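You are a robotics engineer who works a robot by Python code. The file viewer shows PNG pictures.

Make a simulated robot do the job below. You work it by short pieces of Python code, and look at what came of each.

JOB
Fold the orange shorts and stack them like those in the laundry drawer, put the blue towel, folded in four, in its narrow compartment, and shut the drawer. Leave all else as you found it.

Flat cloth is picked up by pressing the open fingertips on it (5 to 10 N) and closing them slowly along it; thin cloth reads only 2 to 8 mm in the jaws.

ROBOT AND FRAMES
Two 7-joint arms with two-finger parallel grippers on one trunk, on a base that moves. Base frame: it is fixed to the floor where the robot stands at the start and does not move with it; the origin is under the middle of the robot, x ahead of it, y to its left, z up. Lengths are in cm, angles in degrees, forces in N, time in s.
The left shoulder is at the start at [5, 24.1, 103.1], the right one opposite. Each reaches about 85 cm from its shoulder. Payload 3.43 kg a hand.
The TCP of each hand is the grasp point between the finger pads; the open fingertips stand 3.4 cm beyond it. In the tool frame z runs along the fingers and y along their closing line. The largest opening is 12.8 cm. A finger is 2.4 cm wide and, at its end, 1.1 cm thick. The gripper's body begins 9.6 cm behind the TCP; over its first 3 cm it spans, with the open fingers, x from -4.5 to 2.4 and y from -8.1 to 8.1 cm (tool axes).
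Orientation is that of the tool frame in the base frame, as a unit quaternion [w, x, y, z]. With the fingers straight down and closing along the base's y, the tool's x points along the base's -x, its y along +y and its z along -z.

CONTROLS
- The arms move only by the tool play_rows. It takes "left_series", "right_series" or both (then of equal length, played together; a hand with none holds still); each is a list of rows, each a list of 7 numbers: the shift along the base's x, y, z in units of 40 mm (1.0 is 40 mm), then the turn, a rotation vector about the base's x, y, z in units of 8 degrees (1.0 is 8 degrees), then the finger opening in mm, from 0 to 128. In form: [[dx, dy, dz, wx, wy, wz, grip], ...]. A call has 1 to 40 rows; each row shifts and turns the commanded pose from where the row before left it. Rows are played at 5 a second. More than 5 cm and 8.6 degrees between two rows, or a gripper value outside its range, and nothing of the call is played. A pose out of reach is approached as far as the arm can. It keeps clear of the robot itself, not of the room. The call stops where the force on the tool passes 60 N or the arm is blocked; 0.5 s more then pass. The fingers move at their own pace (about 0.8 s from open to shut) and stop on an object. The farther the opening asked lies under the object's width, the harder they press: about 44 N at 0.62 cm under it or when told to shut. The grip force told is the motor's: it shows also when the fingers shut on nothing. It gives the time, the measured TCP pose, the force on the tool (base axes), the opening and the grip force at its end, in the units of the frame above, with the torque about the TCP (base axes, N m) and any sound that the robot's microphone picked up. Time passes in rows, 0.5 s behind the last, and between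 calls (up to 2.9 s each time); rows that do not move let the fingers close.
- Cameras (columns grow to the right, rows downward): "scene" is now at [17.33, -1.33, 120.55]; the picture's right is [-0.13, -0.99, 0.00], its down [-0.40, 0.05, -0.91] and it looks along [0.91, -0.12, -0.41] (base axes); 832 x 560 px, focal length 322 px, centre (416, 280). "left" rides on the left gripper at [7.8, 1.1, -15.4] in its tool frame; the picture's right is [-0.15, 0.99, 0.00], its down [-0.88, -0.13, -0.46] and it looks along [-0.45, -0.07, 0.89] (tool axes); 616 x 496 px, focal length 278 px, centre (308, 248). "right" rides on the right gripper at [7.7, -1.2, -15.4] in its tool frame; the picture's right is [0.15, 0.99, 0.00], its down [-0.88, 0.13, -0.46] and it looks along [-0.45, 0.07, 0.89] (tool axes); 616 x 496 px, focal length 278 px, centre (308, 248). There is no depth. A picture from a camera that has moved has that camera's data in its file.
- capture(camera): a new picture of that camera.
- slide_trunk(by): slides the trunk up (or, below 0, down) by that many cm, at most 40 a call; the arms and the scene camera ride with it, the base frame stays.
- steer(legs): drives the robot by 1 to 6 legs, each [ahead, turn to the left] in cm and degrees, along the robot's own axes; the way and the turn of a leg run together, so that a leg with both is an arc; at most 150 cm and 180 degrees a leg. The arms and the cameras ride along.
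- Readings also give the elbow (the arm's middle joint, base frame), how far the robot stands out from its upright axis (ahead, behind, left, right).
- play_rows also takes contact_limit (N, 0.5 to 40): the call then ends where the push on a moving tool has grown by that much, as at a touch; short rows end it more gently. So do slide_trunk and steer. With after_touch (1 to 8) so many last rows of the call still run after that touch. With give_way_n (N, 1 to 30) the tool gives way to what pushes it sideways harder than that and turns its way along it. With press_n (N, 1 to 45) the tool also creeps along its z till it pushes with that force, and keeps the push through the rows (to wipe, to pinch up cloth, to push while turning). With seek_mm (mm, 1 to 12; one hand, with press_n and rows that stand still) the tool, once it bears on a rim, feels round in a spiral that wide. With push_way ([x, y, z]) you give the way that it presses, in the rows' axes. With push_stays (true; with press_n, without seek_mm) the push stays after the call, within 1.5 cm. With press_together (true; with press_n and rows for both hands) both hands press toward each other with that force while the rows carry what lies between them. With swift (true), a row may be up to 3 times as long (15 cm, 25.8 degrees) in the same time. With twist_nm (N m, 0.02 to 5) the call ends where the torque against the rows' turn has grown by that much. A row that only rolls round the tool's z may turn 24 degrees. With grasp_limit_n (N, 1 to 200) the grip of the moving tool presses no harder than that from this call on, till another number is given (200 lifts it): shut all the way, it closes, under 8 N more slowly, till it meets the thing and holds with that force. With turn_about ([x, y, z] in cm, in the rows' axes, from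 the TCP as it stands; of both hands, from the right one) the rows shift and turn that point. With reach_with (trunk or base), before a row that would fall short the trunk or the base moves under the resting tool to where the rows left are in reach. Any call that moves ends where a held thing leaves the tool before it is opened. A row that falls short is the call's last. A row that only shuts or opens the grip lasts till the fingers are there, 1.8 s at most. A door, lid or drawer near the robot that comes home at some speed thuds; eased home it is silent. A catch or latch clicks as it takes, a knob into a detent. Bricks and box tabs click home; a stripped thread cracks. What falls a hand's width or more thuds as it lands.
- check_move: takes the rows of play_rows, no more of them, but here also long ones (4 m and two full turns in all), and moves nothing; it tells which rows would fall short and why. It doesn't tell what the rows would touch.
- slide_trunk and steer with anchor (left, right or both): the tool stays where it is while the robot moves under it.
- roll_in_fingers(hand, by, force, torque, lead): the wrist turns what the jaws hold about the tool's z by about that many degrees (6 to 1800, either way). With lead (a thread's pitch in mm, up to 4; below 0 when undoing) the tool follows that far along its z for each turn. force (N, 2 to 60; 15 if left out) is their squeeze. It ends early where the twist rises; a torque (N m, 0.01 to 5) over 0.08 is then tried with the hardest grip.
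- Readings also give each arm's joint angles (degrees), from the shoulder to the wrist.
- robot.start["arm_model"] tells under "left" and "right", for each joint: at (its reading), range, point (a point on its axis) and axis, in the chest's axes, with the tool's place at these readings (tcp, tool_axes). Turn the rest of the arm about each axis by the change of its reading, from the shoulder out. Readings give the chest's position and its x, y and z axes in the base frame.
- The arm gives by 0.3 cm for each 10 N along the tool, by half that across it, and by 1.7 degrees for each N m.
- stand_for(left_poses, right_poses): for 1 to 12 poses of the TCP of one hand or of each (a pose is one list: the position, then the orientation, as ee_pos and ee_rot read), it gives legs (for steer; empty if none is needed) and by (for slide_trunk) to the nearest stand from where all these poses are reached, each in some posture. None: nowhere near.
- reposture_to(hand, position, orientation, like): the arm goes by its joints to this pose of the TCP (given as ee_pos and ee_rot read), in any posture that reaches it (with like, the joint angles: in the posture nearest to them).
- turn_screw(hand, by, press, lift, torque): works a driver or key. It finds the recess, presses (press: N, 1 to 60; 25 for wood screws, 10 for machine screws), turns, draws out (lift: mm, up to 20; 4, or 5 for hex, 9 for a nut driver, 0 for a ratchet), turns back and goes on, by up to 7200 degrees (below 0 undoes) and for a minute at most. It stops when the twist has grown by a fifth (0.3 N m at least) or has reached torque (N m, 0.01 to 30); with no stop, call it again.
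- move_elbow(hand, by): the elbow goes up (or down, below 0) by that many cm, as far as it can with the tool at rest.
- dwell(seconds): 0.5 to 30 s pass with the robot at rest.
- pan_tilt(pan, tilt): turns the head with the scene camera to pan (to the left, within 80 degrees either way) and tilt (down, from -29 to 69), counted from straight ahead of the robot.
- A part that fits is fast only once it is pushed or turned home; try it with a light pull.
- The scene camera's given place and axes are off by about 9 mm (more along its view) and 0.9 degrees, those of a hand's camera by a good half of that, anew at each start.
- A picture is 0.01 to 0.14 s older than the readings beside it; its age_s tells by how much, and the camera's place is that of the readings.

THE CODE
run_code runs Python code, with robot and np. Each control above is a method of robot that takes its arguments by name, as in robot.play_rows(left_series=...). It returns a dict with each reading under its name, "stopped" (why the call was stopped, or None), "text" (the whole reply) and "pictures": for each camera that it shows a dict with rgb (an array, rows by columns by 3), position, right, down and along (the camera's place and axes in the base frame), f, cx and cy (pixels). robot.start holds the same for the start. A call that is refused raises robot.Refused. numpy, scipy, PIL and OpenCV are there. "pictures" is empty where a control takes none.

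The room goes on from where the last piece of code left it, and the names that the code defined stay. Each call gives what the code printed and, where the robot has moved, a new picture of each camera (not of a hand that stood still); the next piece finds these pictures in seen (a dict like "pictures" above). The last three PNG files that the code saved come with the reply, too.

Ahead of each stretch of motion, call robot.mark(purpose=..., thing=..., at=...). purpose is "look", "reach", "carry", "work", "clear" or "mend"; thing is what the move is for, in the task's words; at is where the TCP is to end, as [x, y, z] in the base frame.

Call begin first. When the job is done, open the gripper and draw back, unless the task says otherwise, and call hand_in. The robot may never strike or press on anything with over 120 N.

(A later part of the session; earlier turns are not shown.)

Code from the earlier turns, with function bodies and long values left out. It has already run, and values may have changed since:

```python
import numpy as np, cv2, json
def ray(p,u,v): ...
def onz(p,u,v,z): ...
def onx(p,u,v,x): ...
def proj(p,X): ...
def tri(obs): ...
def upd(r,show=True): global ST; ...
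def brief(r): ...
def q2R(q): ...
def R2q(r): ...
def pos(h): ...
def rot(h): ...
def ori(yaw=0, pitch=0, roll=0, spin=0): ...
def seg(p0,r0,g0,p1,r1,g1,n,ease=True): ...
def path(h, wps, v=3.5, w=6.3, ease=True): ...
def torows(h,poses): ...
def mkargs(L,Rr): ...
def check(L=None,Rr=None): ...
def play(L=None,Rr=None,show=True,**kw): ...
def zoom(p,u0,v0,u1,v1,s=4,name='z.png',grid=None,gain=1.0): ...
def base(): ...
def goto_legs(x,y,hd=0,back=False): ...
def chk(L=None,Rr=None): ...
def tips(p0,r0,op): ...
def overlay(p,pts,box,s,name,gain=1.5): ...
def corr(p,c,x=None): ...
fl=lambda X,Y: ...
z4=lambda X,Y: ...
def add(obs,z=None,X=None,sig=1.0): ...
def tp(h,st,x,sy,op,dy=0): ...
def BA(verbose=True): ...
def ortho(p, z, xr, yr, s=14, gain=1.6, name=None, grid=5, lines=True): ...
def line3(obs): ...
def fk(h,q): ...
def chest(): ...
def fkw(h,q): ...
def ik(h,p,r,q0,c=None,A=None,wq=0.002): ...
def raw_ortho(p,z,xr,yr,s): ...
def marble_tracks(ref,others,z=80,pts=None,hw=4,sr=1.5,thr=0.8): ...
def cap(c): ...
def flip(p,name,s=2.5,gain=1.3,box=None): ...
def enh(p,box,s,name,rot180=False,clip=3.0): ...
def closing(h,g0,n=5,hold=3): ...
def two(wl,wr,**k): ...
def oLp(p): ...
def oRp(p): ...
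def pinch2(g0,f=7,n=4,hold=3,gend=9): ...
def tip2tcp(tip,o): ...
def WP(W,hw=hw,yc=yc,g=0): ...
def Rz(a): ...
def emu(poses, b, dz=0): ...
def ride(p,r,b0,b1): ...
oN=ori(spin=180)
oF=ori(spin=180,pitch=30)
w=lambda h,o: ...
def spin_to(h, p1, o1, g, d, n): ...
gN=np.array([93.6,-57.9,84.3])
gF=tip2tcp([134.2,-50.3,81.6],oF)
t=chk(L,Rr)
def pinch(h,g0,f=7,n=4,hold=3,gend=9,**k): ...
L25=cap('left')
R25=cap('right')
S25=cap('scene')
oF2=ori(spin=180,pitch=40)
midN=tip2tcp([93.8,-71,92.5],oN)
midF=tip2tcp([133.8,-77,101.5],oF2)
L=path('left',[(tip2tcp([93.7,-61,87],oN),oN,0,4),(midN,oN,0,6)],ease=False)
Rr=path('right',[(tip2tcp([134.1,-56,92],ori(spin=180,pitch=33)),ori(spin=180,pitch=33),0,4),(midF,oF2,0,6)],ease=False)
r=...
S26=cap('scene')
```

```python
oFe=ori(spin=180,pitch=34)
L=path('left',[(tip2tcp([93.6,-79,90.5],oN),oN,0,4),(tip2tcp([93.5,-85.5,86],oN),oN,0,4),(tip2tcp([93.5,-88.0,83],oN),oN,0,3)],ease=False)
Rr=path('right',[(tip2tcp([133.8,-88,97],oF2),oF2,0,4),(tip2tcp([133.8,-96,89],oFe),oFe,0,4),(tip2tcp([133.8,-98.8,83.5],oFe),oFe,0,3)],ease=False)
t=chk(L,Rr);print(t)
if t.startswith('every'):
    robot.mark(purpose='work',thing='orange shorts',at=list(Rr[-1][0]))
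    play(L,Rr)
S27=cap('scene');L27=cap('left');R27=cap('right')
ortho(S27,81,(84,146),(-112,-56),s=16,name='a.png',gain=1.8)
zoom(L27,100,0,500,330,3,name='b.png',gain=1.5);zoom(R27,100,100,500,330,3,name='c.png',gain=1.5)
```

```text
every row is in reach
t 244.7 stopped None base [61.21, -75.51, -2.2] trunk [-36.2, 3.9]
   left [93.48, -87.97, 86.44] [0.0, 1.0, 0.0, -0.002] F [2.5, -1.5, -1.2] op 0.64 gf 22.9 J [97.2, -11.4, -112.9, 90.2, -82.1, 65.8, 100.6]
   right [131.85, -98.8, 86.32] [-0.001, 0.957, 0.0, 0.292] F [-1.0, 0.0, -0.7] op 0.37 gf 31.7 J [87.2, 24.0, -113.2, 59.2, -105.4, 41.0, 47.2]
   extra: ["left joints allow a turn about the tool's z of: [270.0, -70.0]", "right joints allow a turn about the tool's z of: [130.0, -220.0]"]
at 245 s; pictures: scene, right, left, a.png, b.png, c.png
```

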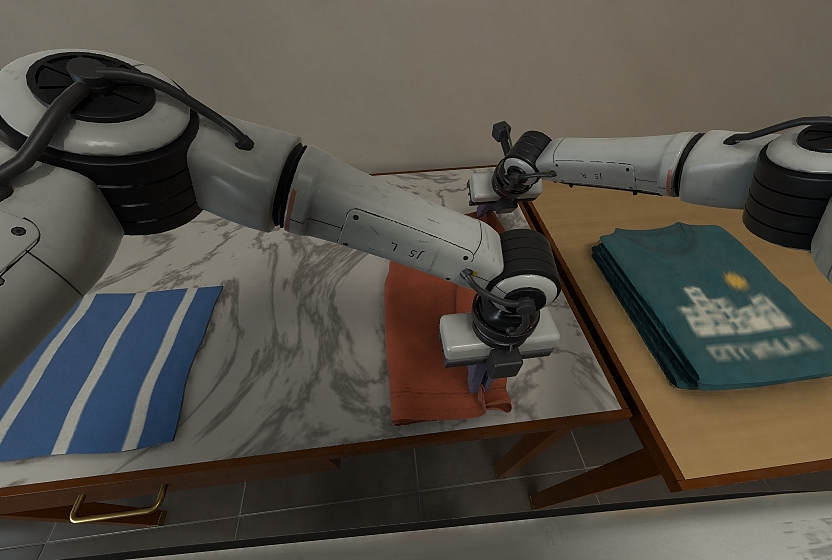

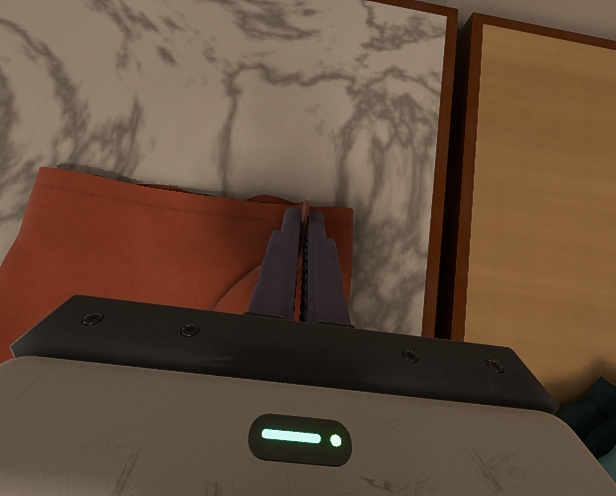

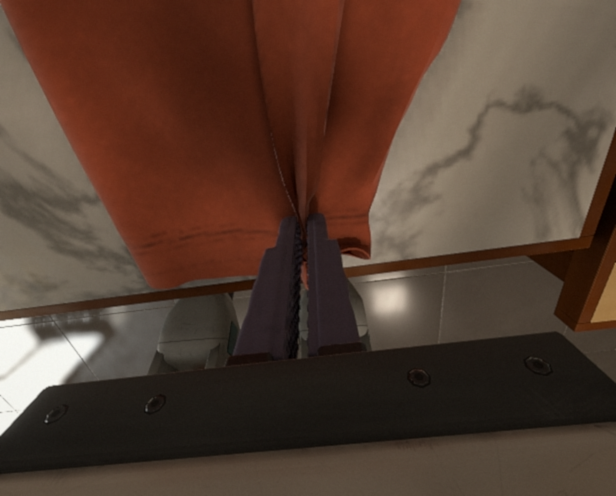

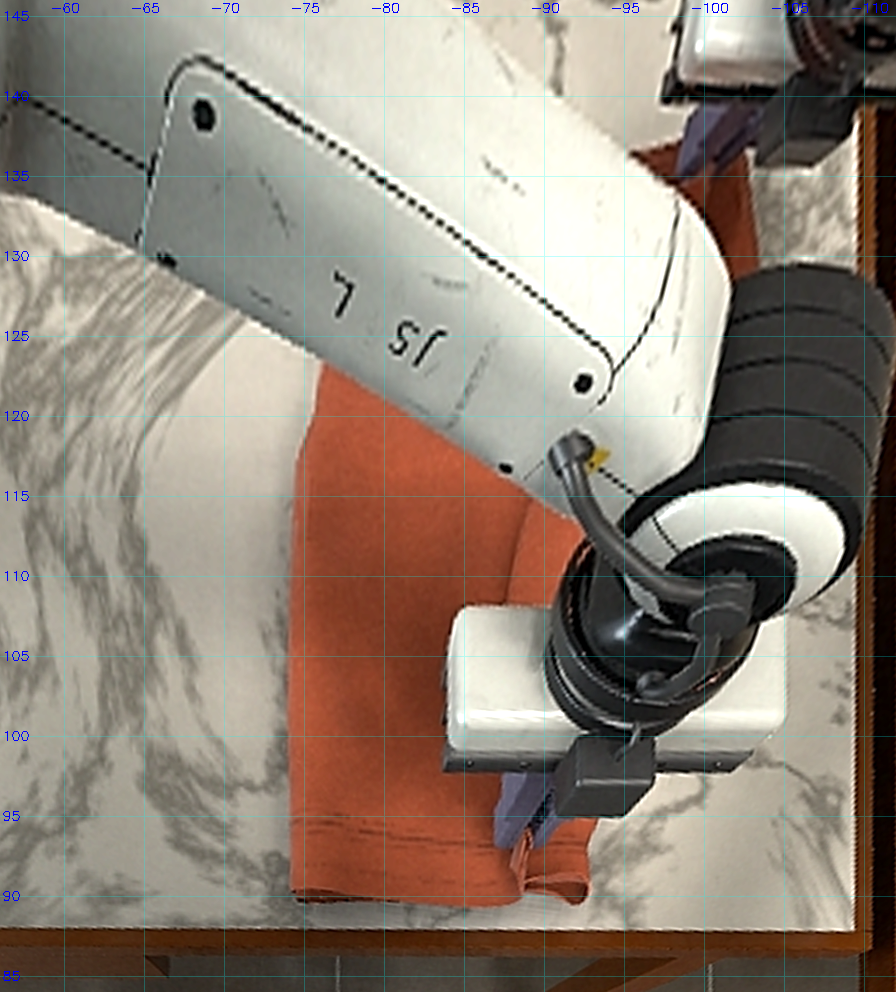

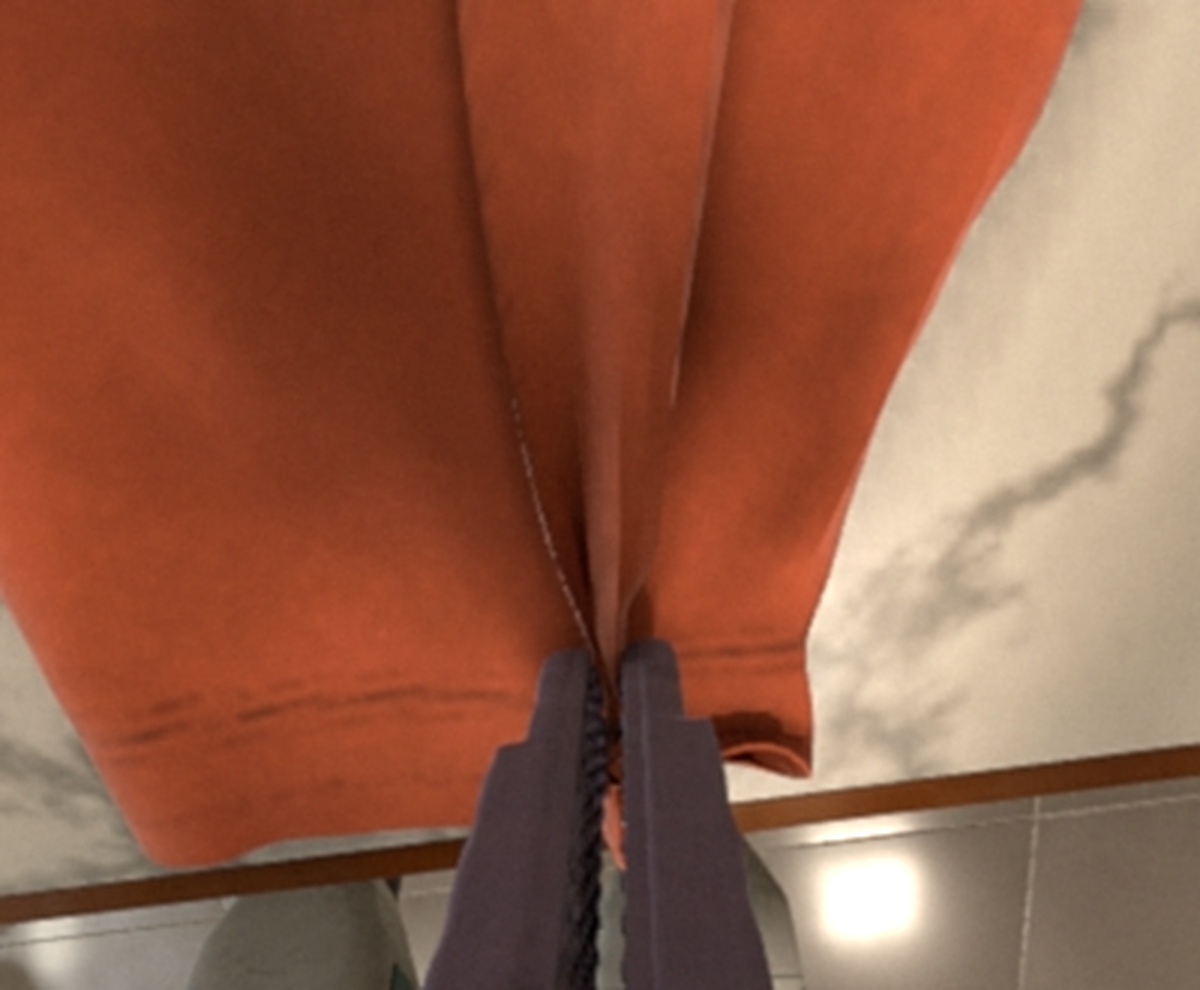

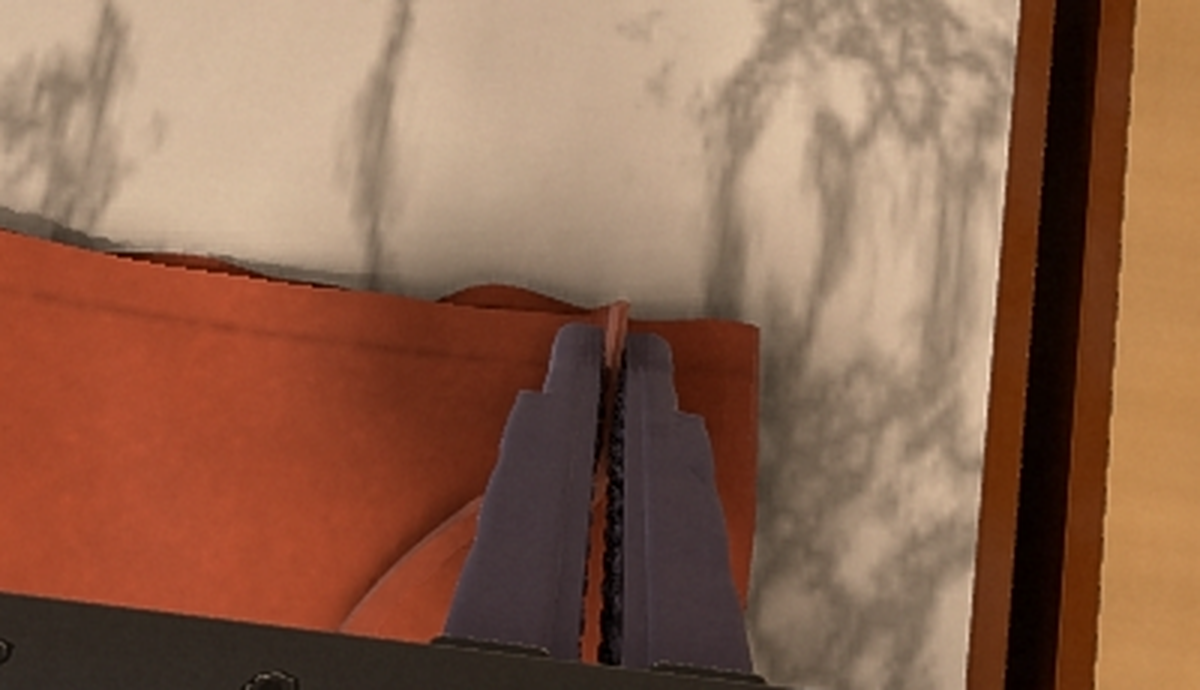

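```python
oNr=ori(spin=180,roll=6);oFr=ori(spin=180,pitch=34,roll=18)
L=path('left',[(tip2tcp([93.5,-88.5,82.0],oN),oN,0,2),(None,None,22,2),(tip2tcp([93.5,-93,82.2],oN),oN,22,4),(tip2tcp([93.5,-92,90],oN),oN,30,3)],ease=False)
Rr=path('right',[(tip2tcp([133.8,-99,82.6],oFr),oFr,0,3),(None,None,22,1),(tip2tcp([133.8,-104,82.7],oFr),oFr,22,4),(tip2tcp([131,-105,91],oFe),oFe,30,3)],ease=False)
t=chk(L,Rr);print(t)
if t.startswith('every'):
    robot.mark(purpose='work',thing='orange shorts',at=list(Rr[-4][0]))
    play(L,Rr)
    L=path('left',[([95,-58,96],ori(spin=150),60,10)]);Rr=path('right',[([116,-104,99],ori(spin=180,pitch=10),60,8)])
    t=chk(L,Rr);print(t)
    if t.startswith('every'):
        robot.mark(purpose='clear',thing='orange shorts',at=[95,-58,96])
        play(L,Rr)
S28=cap('scene');R28=cap('right')
ortho(S28,81,(84,146),(-112,-56),s=16,name='a.png',gain=1.8);
```

```text
every row is in reach
t 253.1 stopped None base [61.21, -75.51, -2.2] trunk [-36.2, 3.9]
   left [93.49, -91.97, 93.51] [0.0, 1.0, 0.001, 0.001] F [0.3, -0.4, 0.4] op 3.04 gf 0.2 J [83.6, -14.0, -87.8, 83.1, -96.7, 93.0, 99.0]
   right [129.21, -105.07, 93.88] [0.0, 0.956, 0.001, 0.294] F [0.6, -0.6, -0.1] op 3.07 gf 0.0 J [95.5, 38.2, -110.2, 73.5, -104.0, 47.4, 42.5]
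   extra: ["left joints allow a turn about the tool's z of: [270.0, -70.0]", "right joints allow a turn about the tool's z of: [130.0, -210.0]"]
every row is in reach
t 255.7 stopped None base [61.21, -75.51, -2.2] trunk [-36.2, 3.9]
   left [94.89, -58.02, 95.97] [0.002, 0.965, -0.261, 0.0] F [0.0, -1.4, 0.9] op 6.01 gf 0.0 J [83.8, 53.1, -82.2, 132.0, -90.8, 94.4, 50.7]
   right [115.95, -103.94, 98.95] [0.001, 0.996, 0.002, 0.086] F [0.8, 0.0, 0.0] op 5.97 gf 0.3 J [106.4, 44.2, -108.6, 87.3, -84.4, 76.0, 39.2]
   extra: ["left joints allow a turn about the tool's z of: [220.0, -120.0]", "right joints allow a turn about the tool's z of: [130.0, -210.0]"]
at 256 s; pictures: scene, right, left, a.png
```

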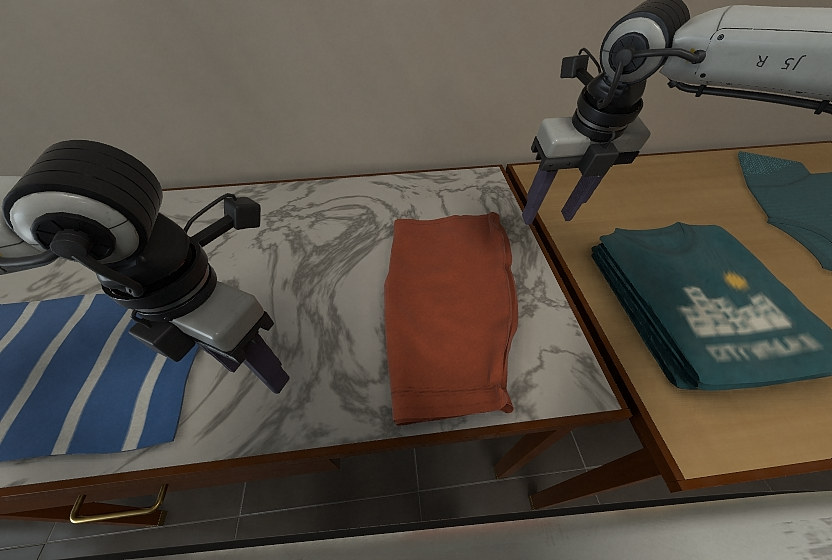

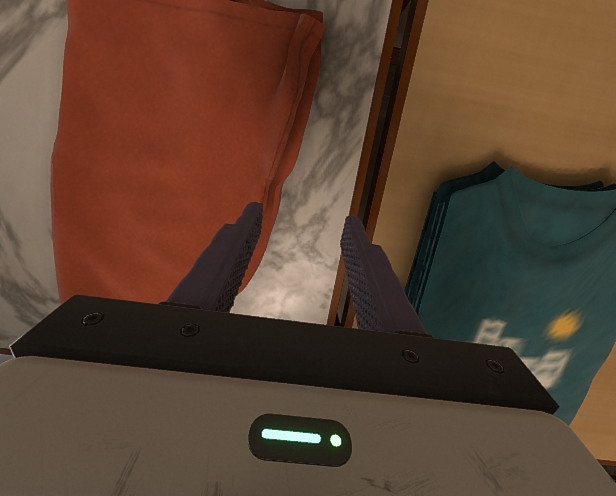

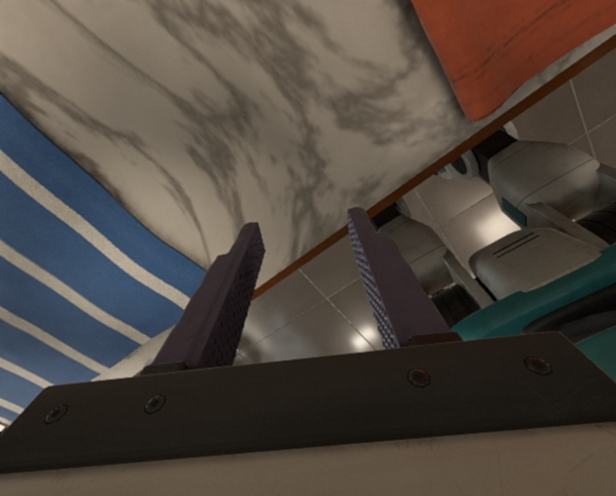

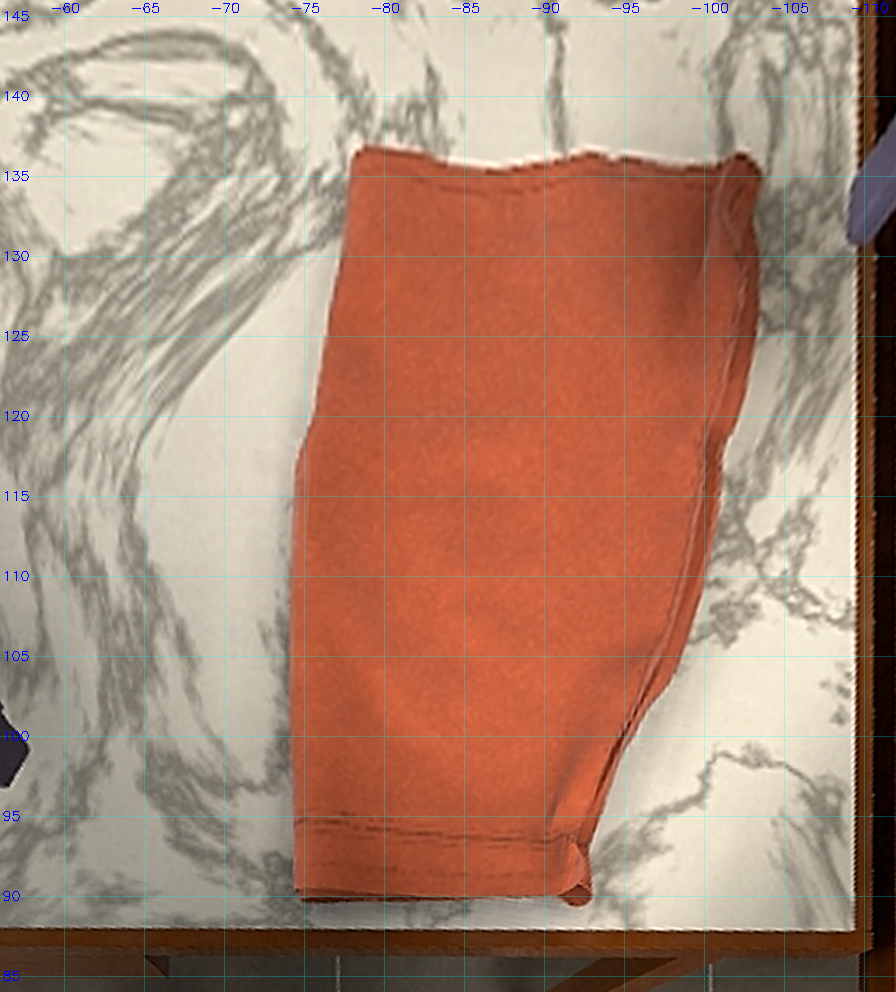

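```python
oP=oRp(7);gW=tip2tcp([92.1,-83.8,81.3],oP)
Rr=path('right',[(gW+[1,-1,7],oP,62,13)]);t=chk(None,Rr);print(t)
if t.startswith('every'):
    robot.mark(purpose='reach',thing='orange shorts',at=list(gW))
    play(None,Rr)
R29=cap('right');overlay(R29,tips(gW-[0,0,.7],oP,6.2),(130,20,480,320),4,'a.png',1.3)
```

```text
every row is in reach
Traceback (most recent call last):
  File "code64", line 6, in <module>
    play(None,Rr)
    ~~~~^^^^^^^^^
  File "code3", line 64, in play
    r=robot.play_rows(**b,**kw)
Refused: row 6 steps farther than a row can; nothing moved
at 256 s; pictures: scene
```

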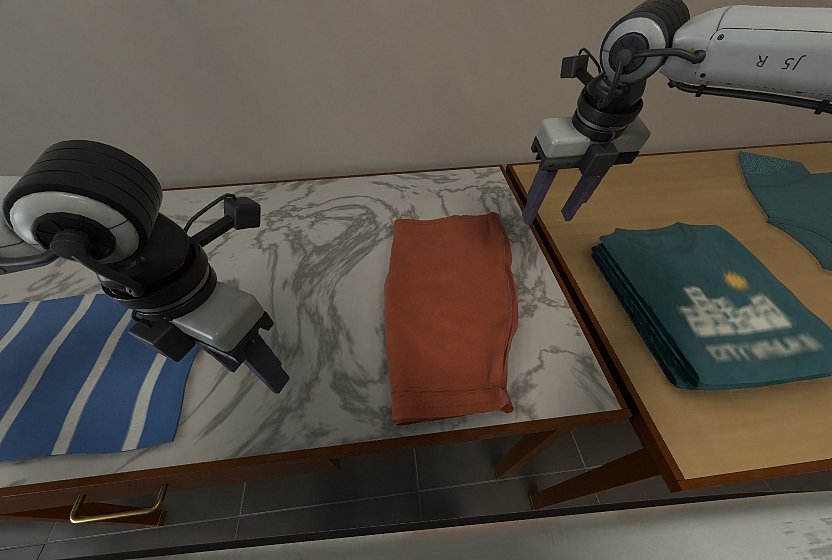

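```python
Rr=path('right',[(gW+[1,-1,7],oP,62)]);t=chk(None,Rr);print(t)
if t.startswith('every'):
    robot.mark(purpose='reach',thing='orange shorts',at=list(gW))
    play(None,Rr)
R29=cap('right');overlay(R29,tips(gW-[0,0,.7],oP,6.2),(130,20,480,320),4,'a.png',1.3)
```

```text
every row is in reach
t 259.3 stopped None base [61.21, -75.51, -2.2] trunk [-36.2, 3.9]
   left [94.91, -58.03, 95.97] [0.001, 0.966, -0.26, 0.001] F [0.7, -0.7, 0.7] op 6.01 gf 0.1 J [83.8, 53.1, -82.3, 132.0, -90.9, 94.4, 50.8]
   right [92.67, -84.82, 91.68] [0.043, 0.709, 0.703, 0.044] F [1.3, -0.6, -1.4] op 6.27 gf 0.1 J [102.7, 26.9, -110.8, 131.0, -98.3, 72.7, 12.7]
   extra: ["right joints allow a turn about the tool's z of: [160.0, -180.0]"]
at 259 s; pictures: scene, right, a.png
```

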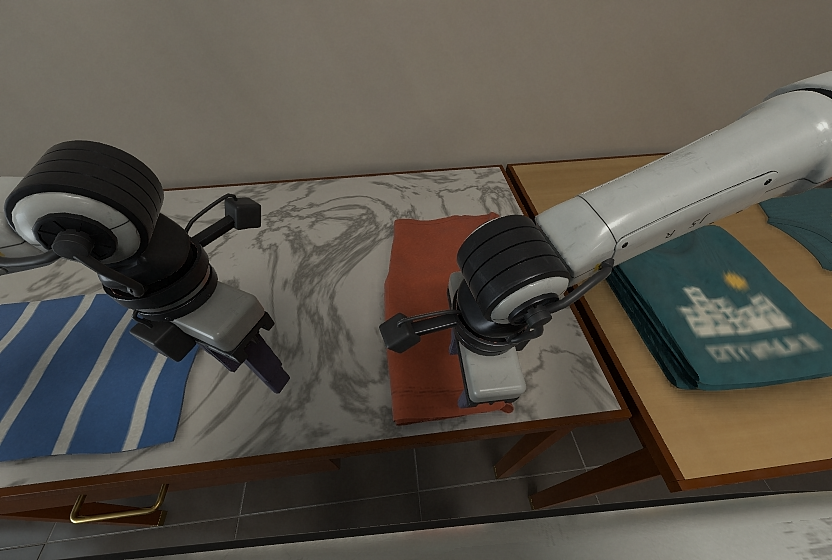

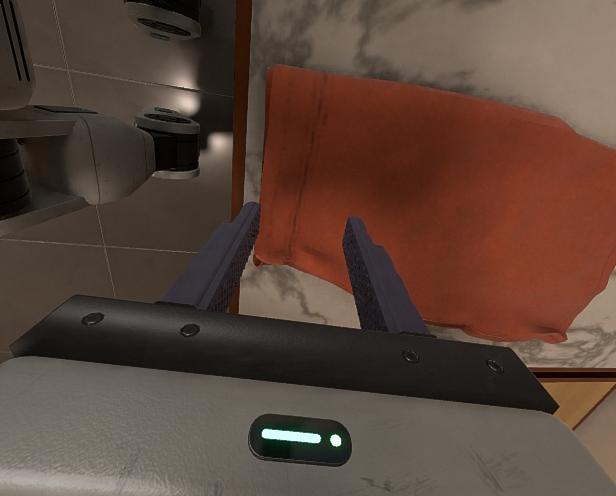

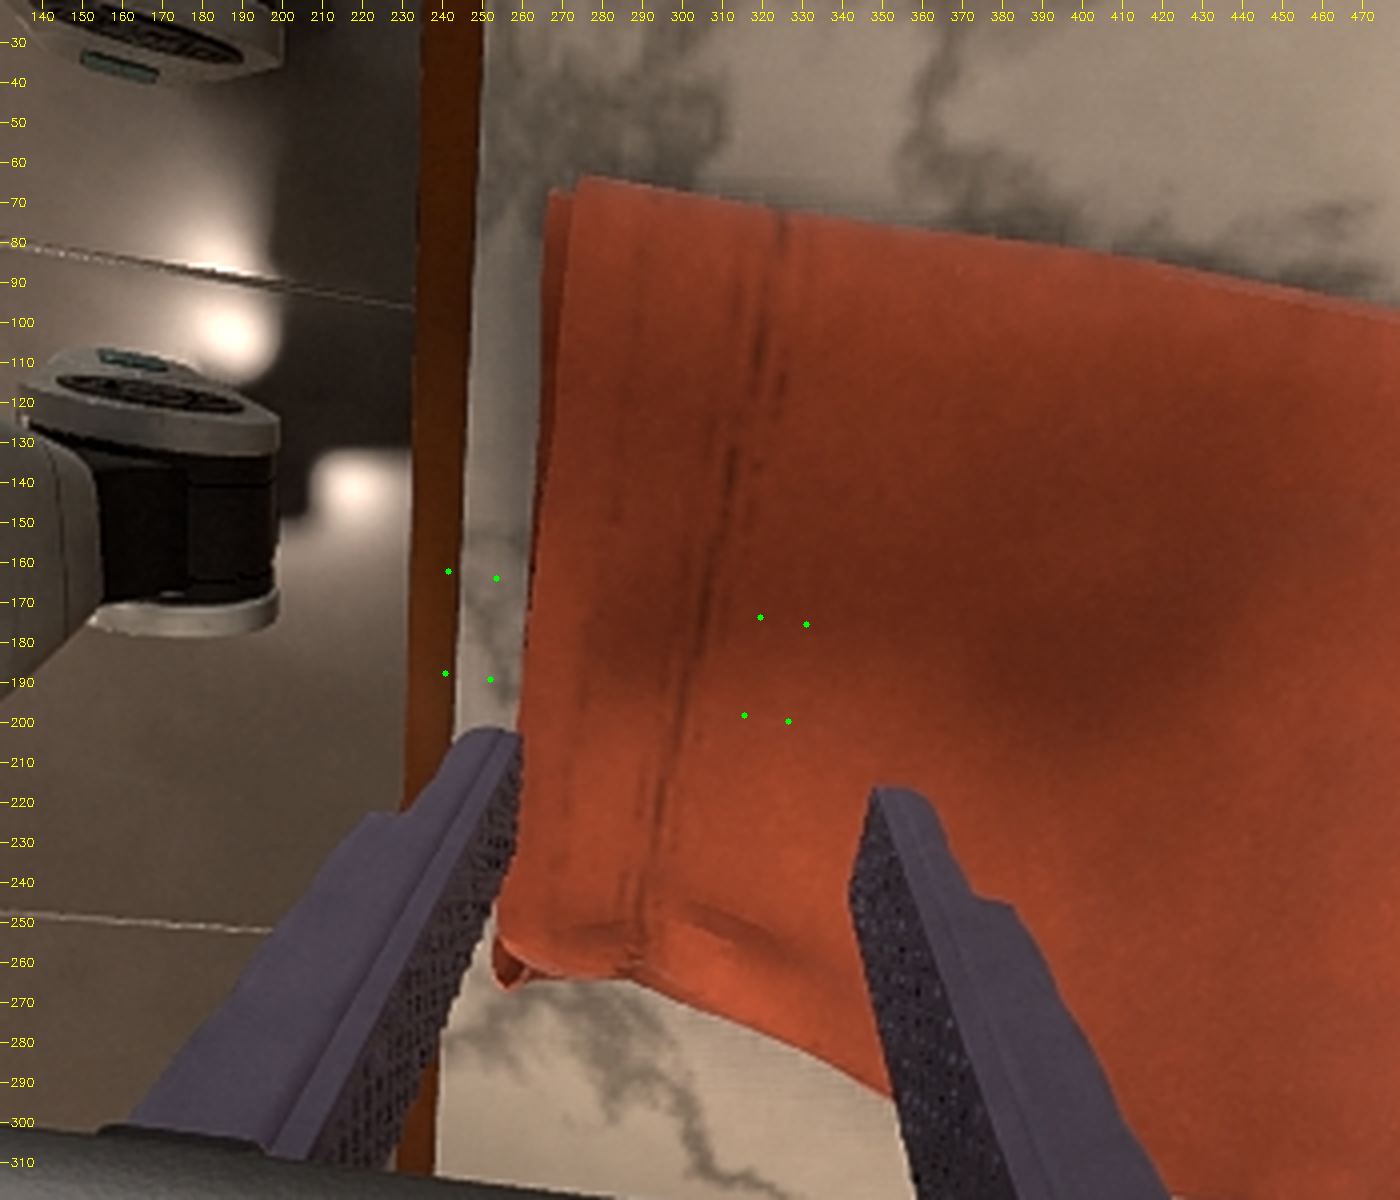

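```python
play(None,path('right',[(gW+[0,0,0.1],oP,62,4)]))
robot.mark(purpose='work',thing='orange shorts',at=list(gW))
r=pinch('right',62,gend=15,push_way=[0,0,-1])
R30=cap('right');zoom(R30,170,40,450,320,4,name='a.png',gain=1.4)
S30=cap('scene');zoom(S30,370,330,540,450,7,name='b.png',gain=1.8)
```

```text
t 260.7 stopped None base [61.21, -75.51, -2.2] trunk [-36.2, 3.9]
   left [94.9, -58.02, 95.98] [0.001, 0.966, -0.26, 0.001] F [0.7, -1.0, 0.8] op 6.01 gf 0.1 J [83.8, 53.1, -82.3, 132.0, -90.9, 94.4, 50.8]
   right [91.7, -83.79, 84.76] [0.043, 0.703, 0.708, 0.043] F [-0.1, -0.2, 0.7] op 6.27 gf 0.0 J [94.2, 21.8, -117.9, 127.7, -110.9, 69.0, 17.8]
   extra: ["right joints allow a turn about the tool's z of: [180.0, -200.0]"]
t 263.5 stopped stopped in row 7 (right hand): the held thing left the tool; the commanded pose is now the measured one base [61.21, -75.51, -2.2] trunk [-36.3, 3.8]
   left [94.89, -58.01, 95.97] [0.001, 0.966, -0.26, 0.001] F [0.8, -0.8, 0.9] op 6.01 gf 0.1 J [83.8, 53.1, -82.3, 132.0, -90.9, 94.4, 50.8]
   right [91.75, -83.76, 83.95] [0.046, 0.704, 0.707, 0.046] F [1.1, -1.4, 1.6] op 1.49 gf 6.1 J [93.0, 21.5, -118.6, 127.3, -112.9, 68.8, 18.6]
   extra: ["right joints allow a turn about the tool's z of: [180.0, -210.0]", 'stopped in row 7 (right hand): the held thing left the tool; the commanded pose is now the measured one']
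t 268.8 stopped None base [61.21, -75.51, -2.2] trunk [-36.3, 3.8]
   left [94.87, -58.01, 95.99] [0.001, 0.966, -0.26, 0.001] F [0.9, -0.7, 1.1] op 6.01 gf 0.1 J [83.8, 53.1, -82.3, 132.0, -90.9, 94.4, 50.8]
   right [91.78, -83.69, 84.13] [0.046, 0.704, 0.707, 0.046] F [0.3, -0.6, 7.1] op 0.71 gf 16.9 J [93.2, 21.4, -118.4, 127.3, -112.5, 68.9, 18.6]
   extra: ["right joints allow a turn about the tool's z of: [180.0, -210.0]"]
at 269 s; pictures: scene, right, a.png, b.png
```

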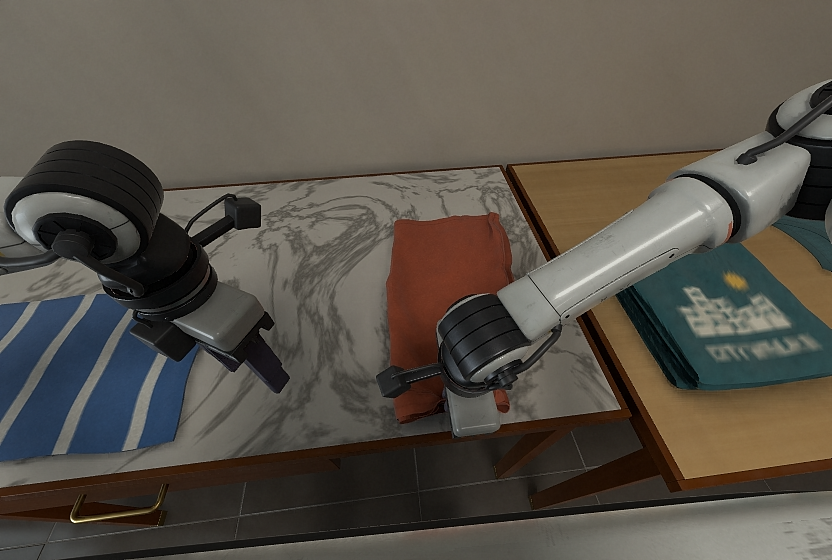

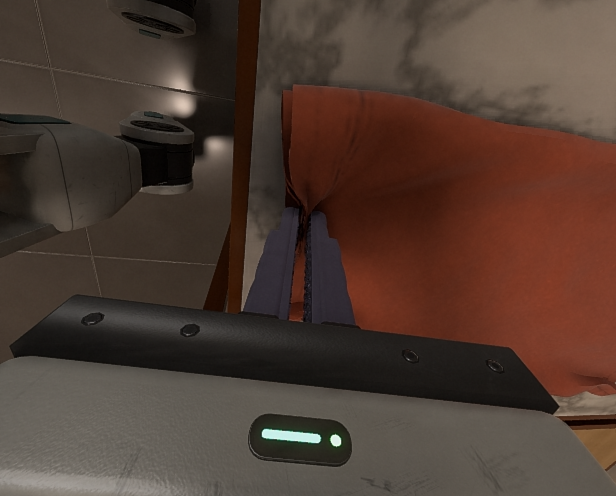

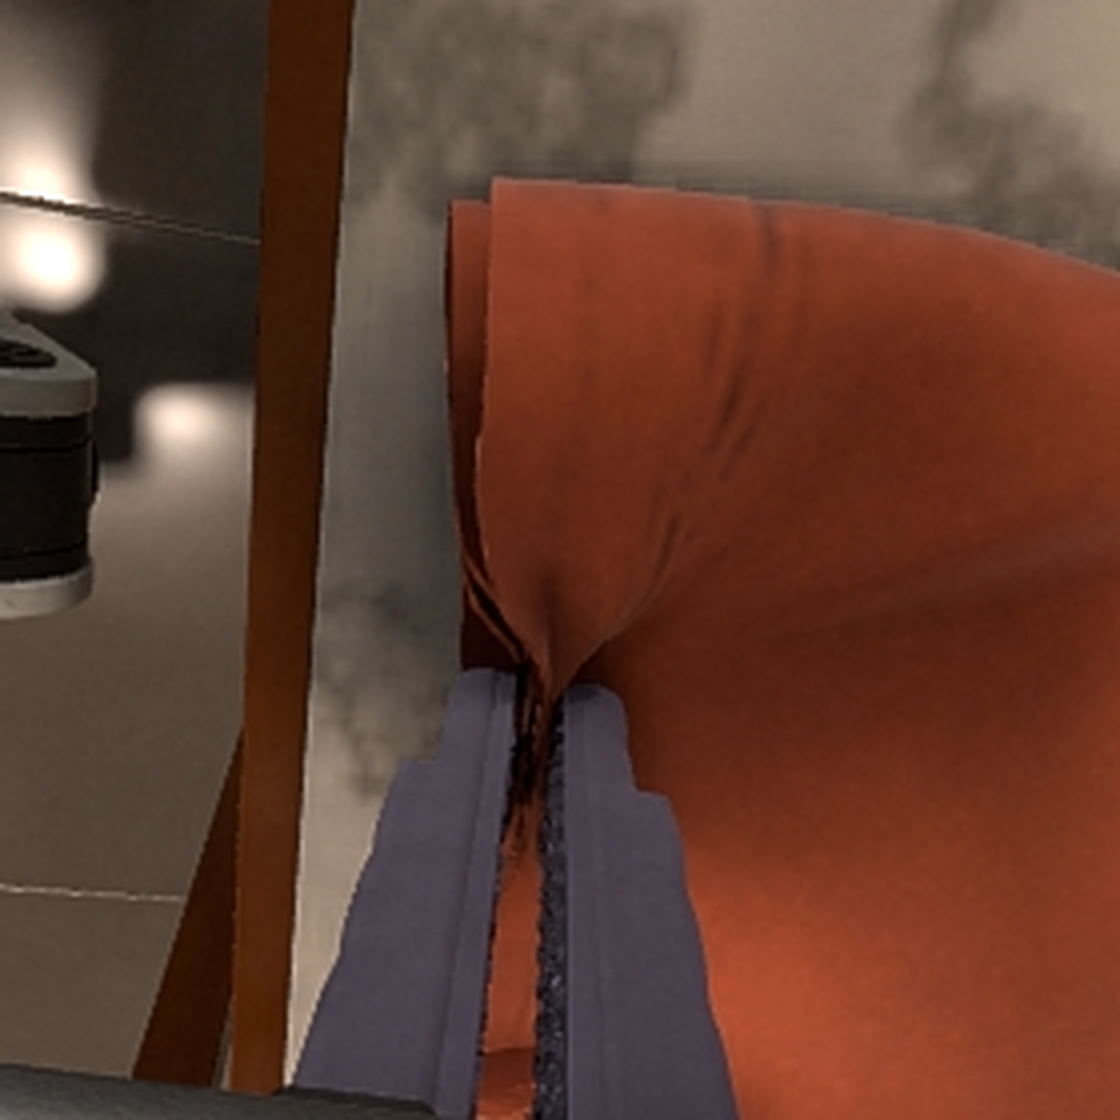

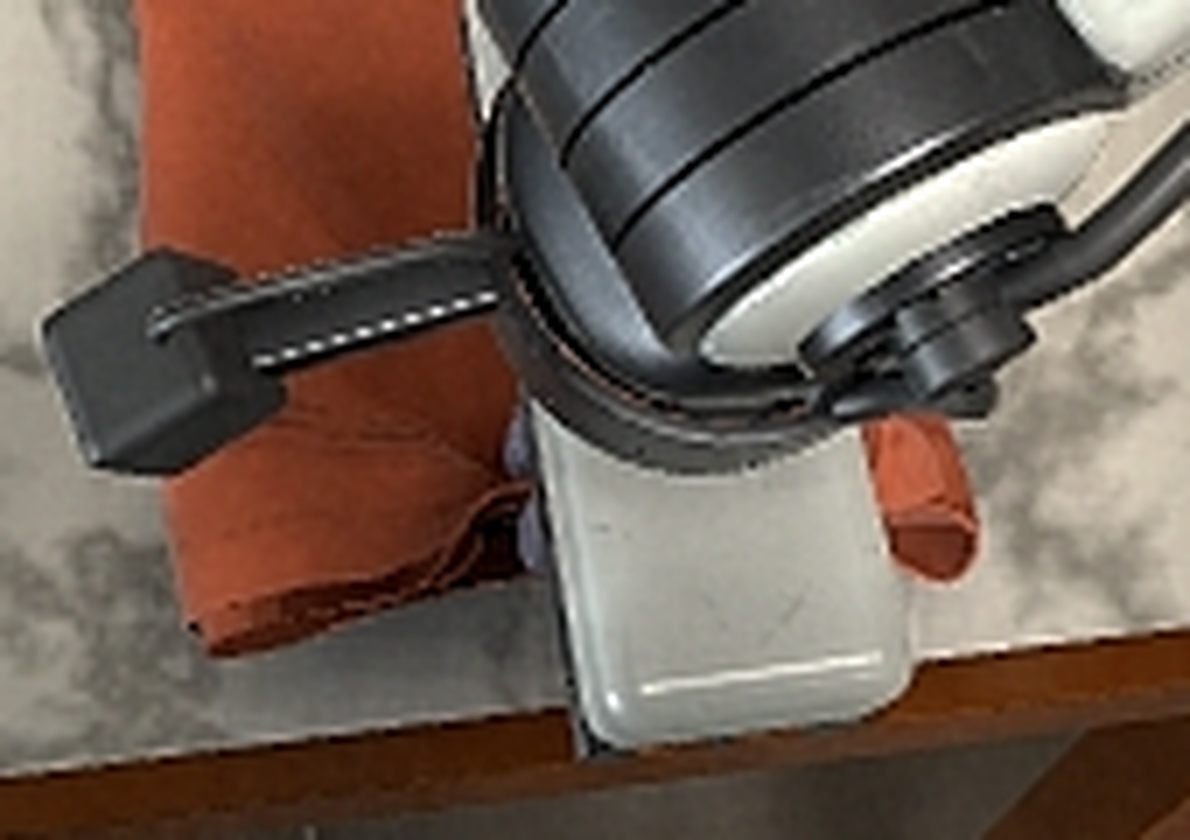

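```python
Rr=path('right',[(tip2tcp([93,-83.8,88],oRp(5)),oRp(5),0,4),(tip2tcp([96,-83.8,101],oRp(0)),oRp(0),0,6)],ease=False);t=chk(None,Rr);print(t)
if t.startswith('every'):
    robot.mark(purpose='work',thing='orange shorts',at=list(Rr[-1][0]))
    play(None,Rr)
R31=cap('right');S31=cap('scene');L31=cap('left');zoom(S31,340,190,580,440,5,name='b.png',gain=1.8,grid=20)
```

```text
every row is in reach
t 271.8 stopped None base [61.21, -75.51, -2.2] trunk [-36.3, 3.8]
   left [94.91, -58.02, 95.97] [0.001, 0.966, -0.26, 0.001] F [1.1, -0.3, 0.2] op 6.01 gf 0.1 J [83.8, 53.1, -82.3, 132.0, -91.0, 94.3, 50.8]
   right [95.99, -83.91, 104.04] [-0.001, 0.705, 0.709, 0.002] F [0.8, -0.2, -1.5] op 0.61 gf 13.4 J [111.9, 28.2, -96.4, 116.5, -71.0, 85.0, -6.1]
   extra: ["right joints allow a turn about the tool's z of: [220.0, -170.0]"]
at 272 s; pictures: scene, right, b.png
```

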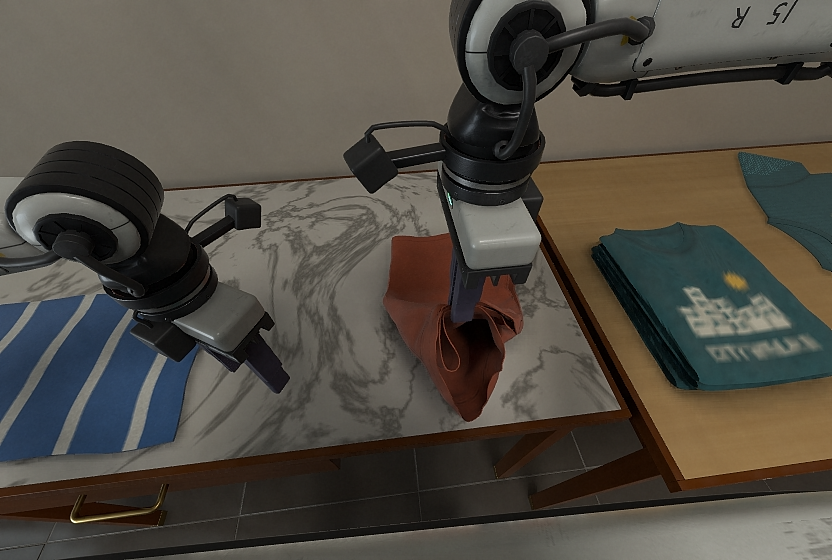

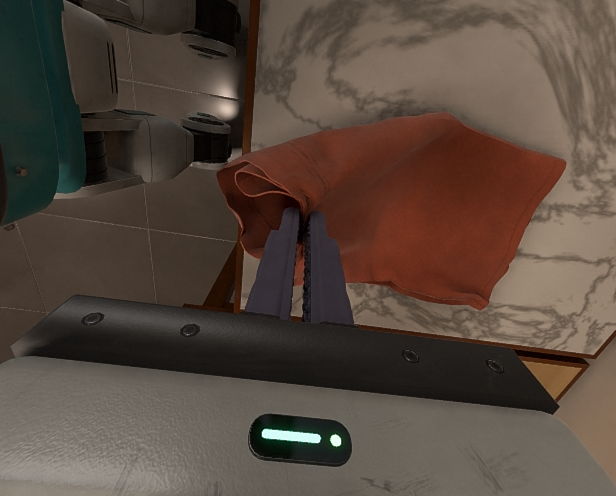

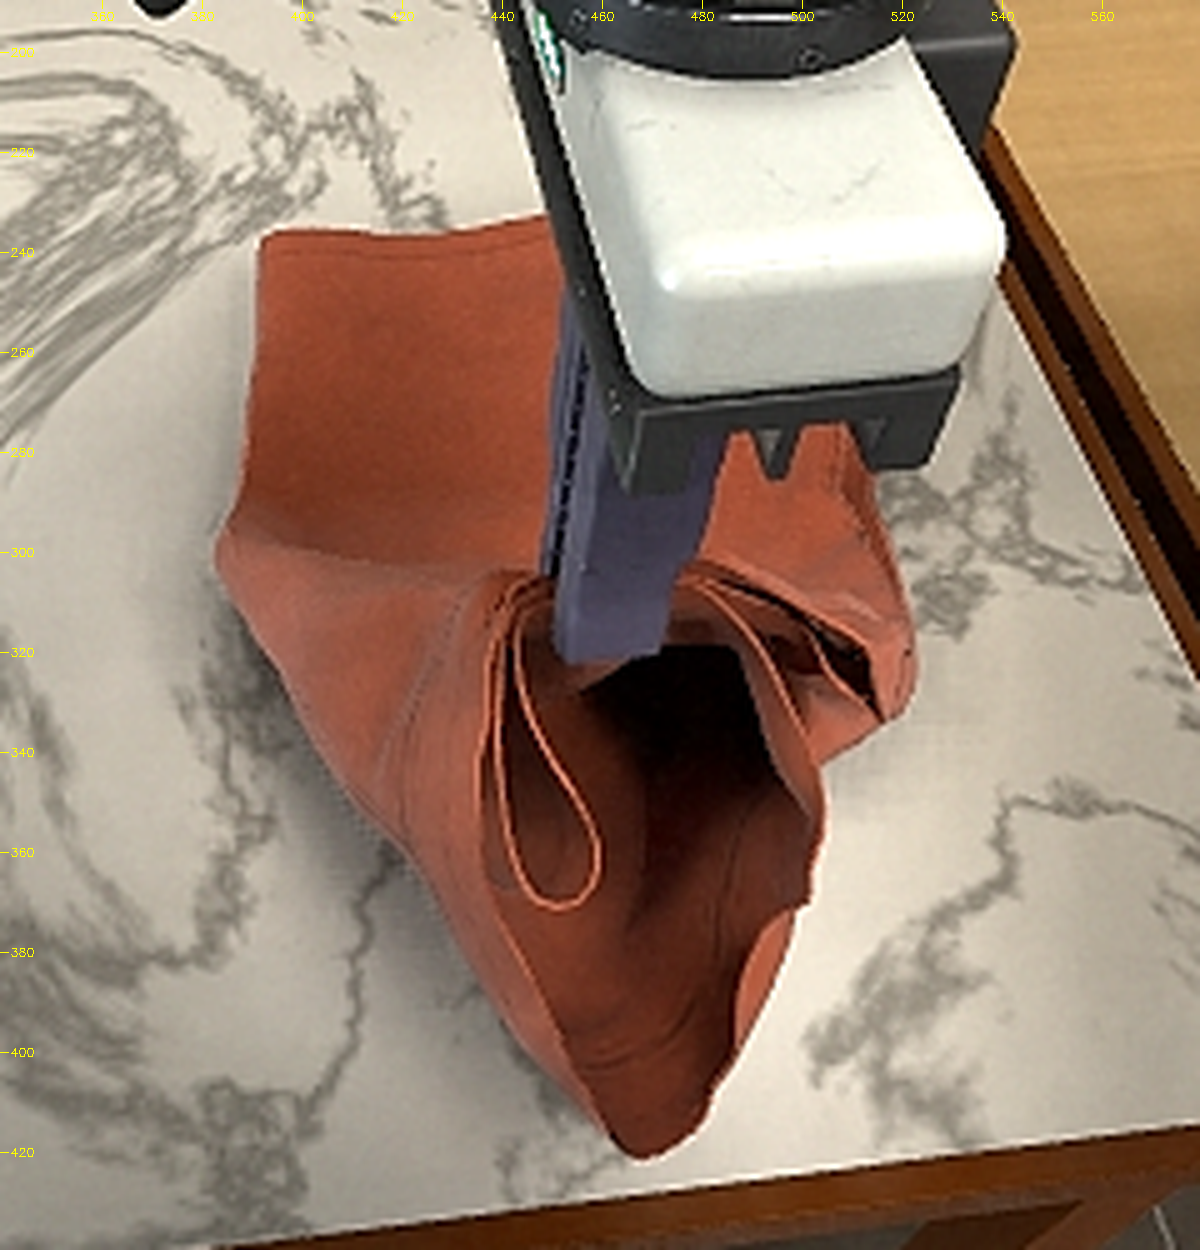

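```python
print('hem',onz(S31,392,236,80.8),onz(R31,566,160,80.8),onz(R31,488,305,81),'crotch',onz(S31,384,298,80.8))
print('low ply',tri([(S31,468,421),(R31,217,178)]))
Rr=path('right',[(tip2tcp([91.5,-83.8,96],oRp(0)),oRp(0),0,3),(tip2tcp([87.5,-83.8,89],oRp(3)),oRp(3),0,4),(tip2tcp([86,-83.8,82],oRp(8)),oRp(8),0,4)],ease=False);t=chk(None,Rr);print(t)
if t.startswith('every'):
    robot.mark(purpose='mend',thing='orange shorts',at=list(Rr[-1][0]))
    play(None,Rr)
R32=cap('right');S32=cap('scene');L32=cap('left');zoom(S32,340,220,580,500,5,name='b.png',gain=1.8,grid=20)
```

```text
hem [131.22 -77.15  80.8 ] [130.4  -77.06  80.8 ] [ 130.72 -101.53   81.  ] crotch [113.65 -74.31  80.8 ]
low ply (array([ 86.67, -84.25,  89.99]), [[1.2, -0.5], [-0.2, -1.5]])
every row is in reach
t 274.8 stopped None base [61.21, -75.51, -2.2] trunk [-36.3, 3.8]
   left [94.9, -58.02, 95.98] [0.001, 0.966, -0.26, 0.001] F [0.2, 0.0, 0.1] op 6.01 gf 0.1 J [83.9, 53.1, -82.2, 132.0, -90.9, 94.4, 50.8]
   right [85.49, -83.75, 85.36] [0.049, 0.707, 0.704, 0.047] F [0.3, 0.0, -0.2] op 0.6 gf 12.9 J [94.8, 16.8, -119.8, 138.1, -115.7, 72.2, 34.1]
   extra: ["right joints allow a turn about the tool's z of: [160.0, -40.0]"]
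at 275 s; pictures: scene, right, b.png
```

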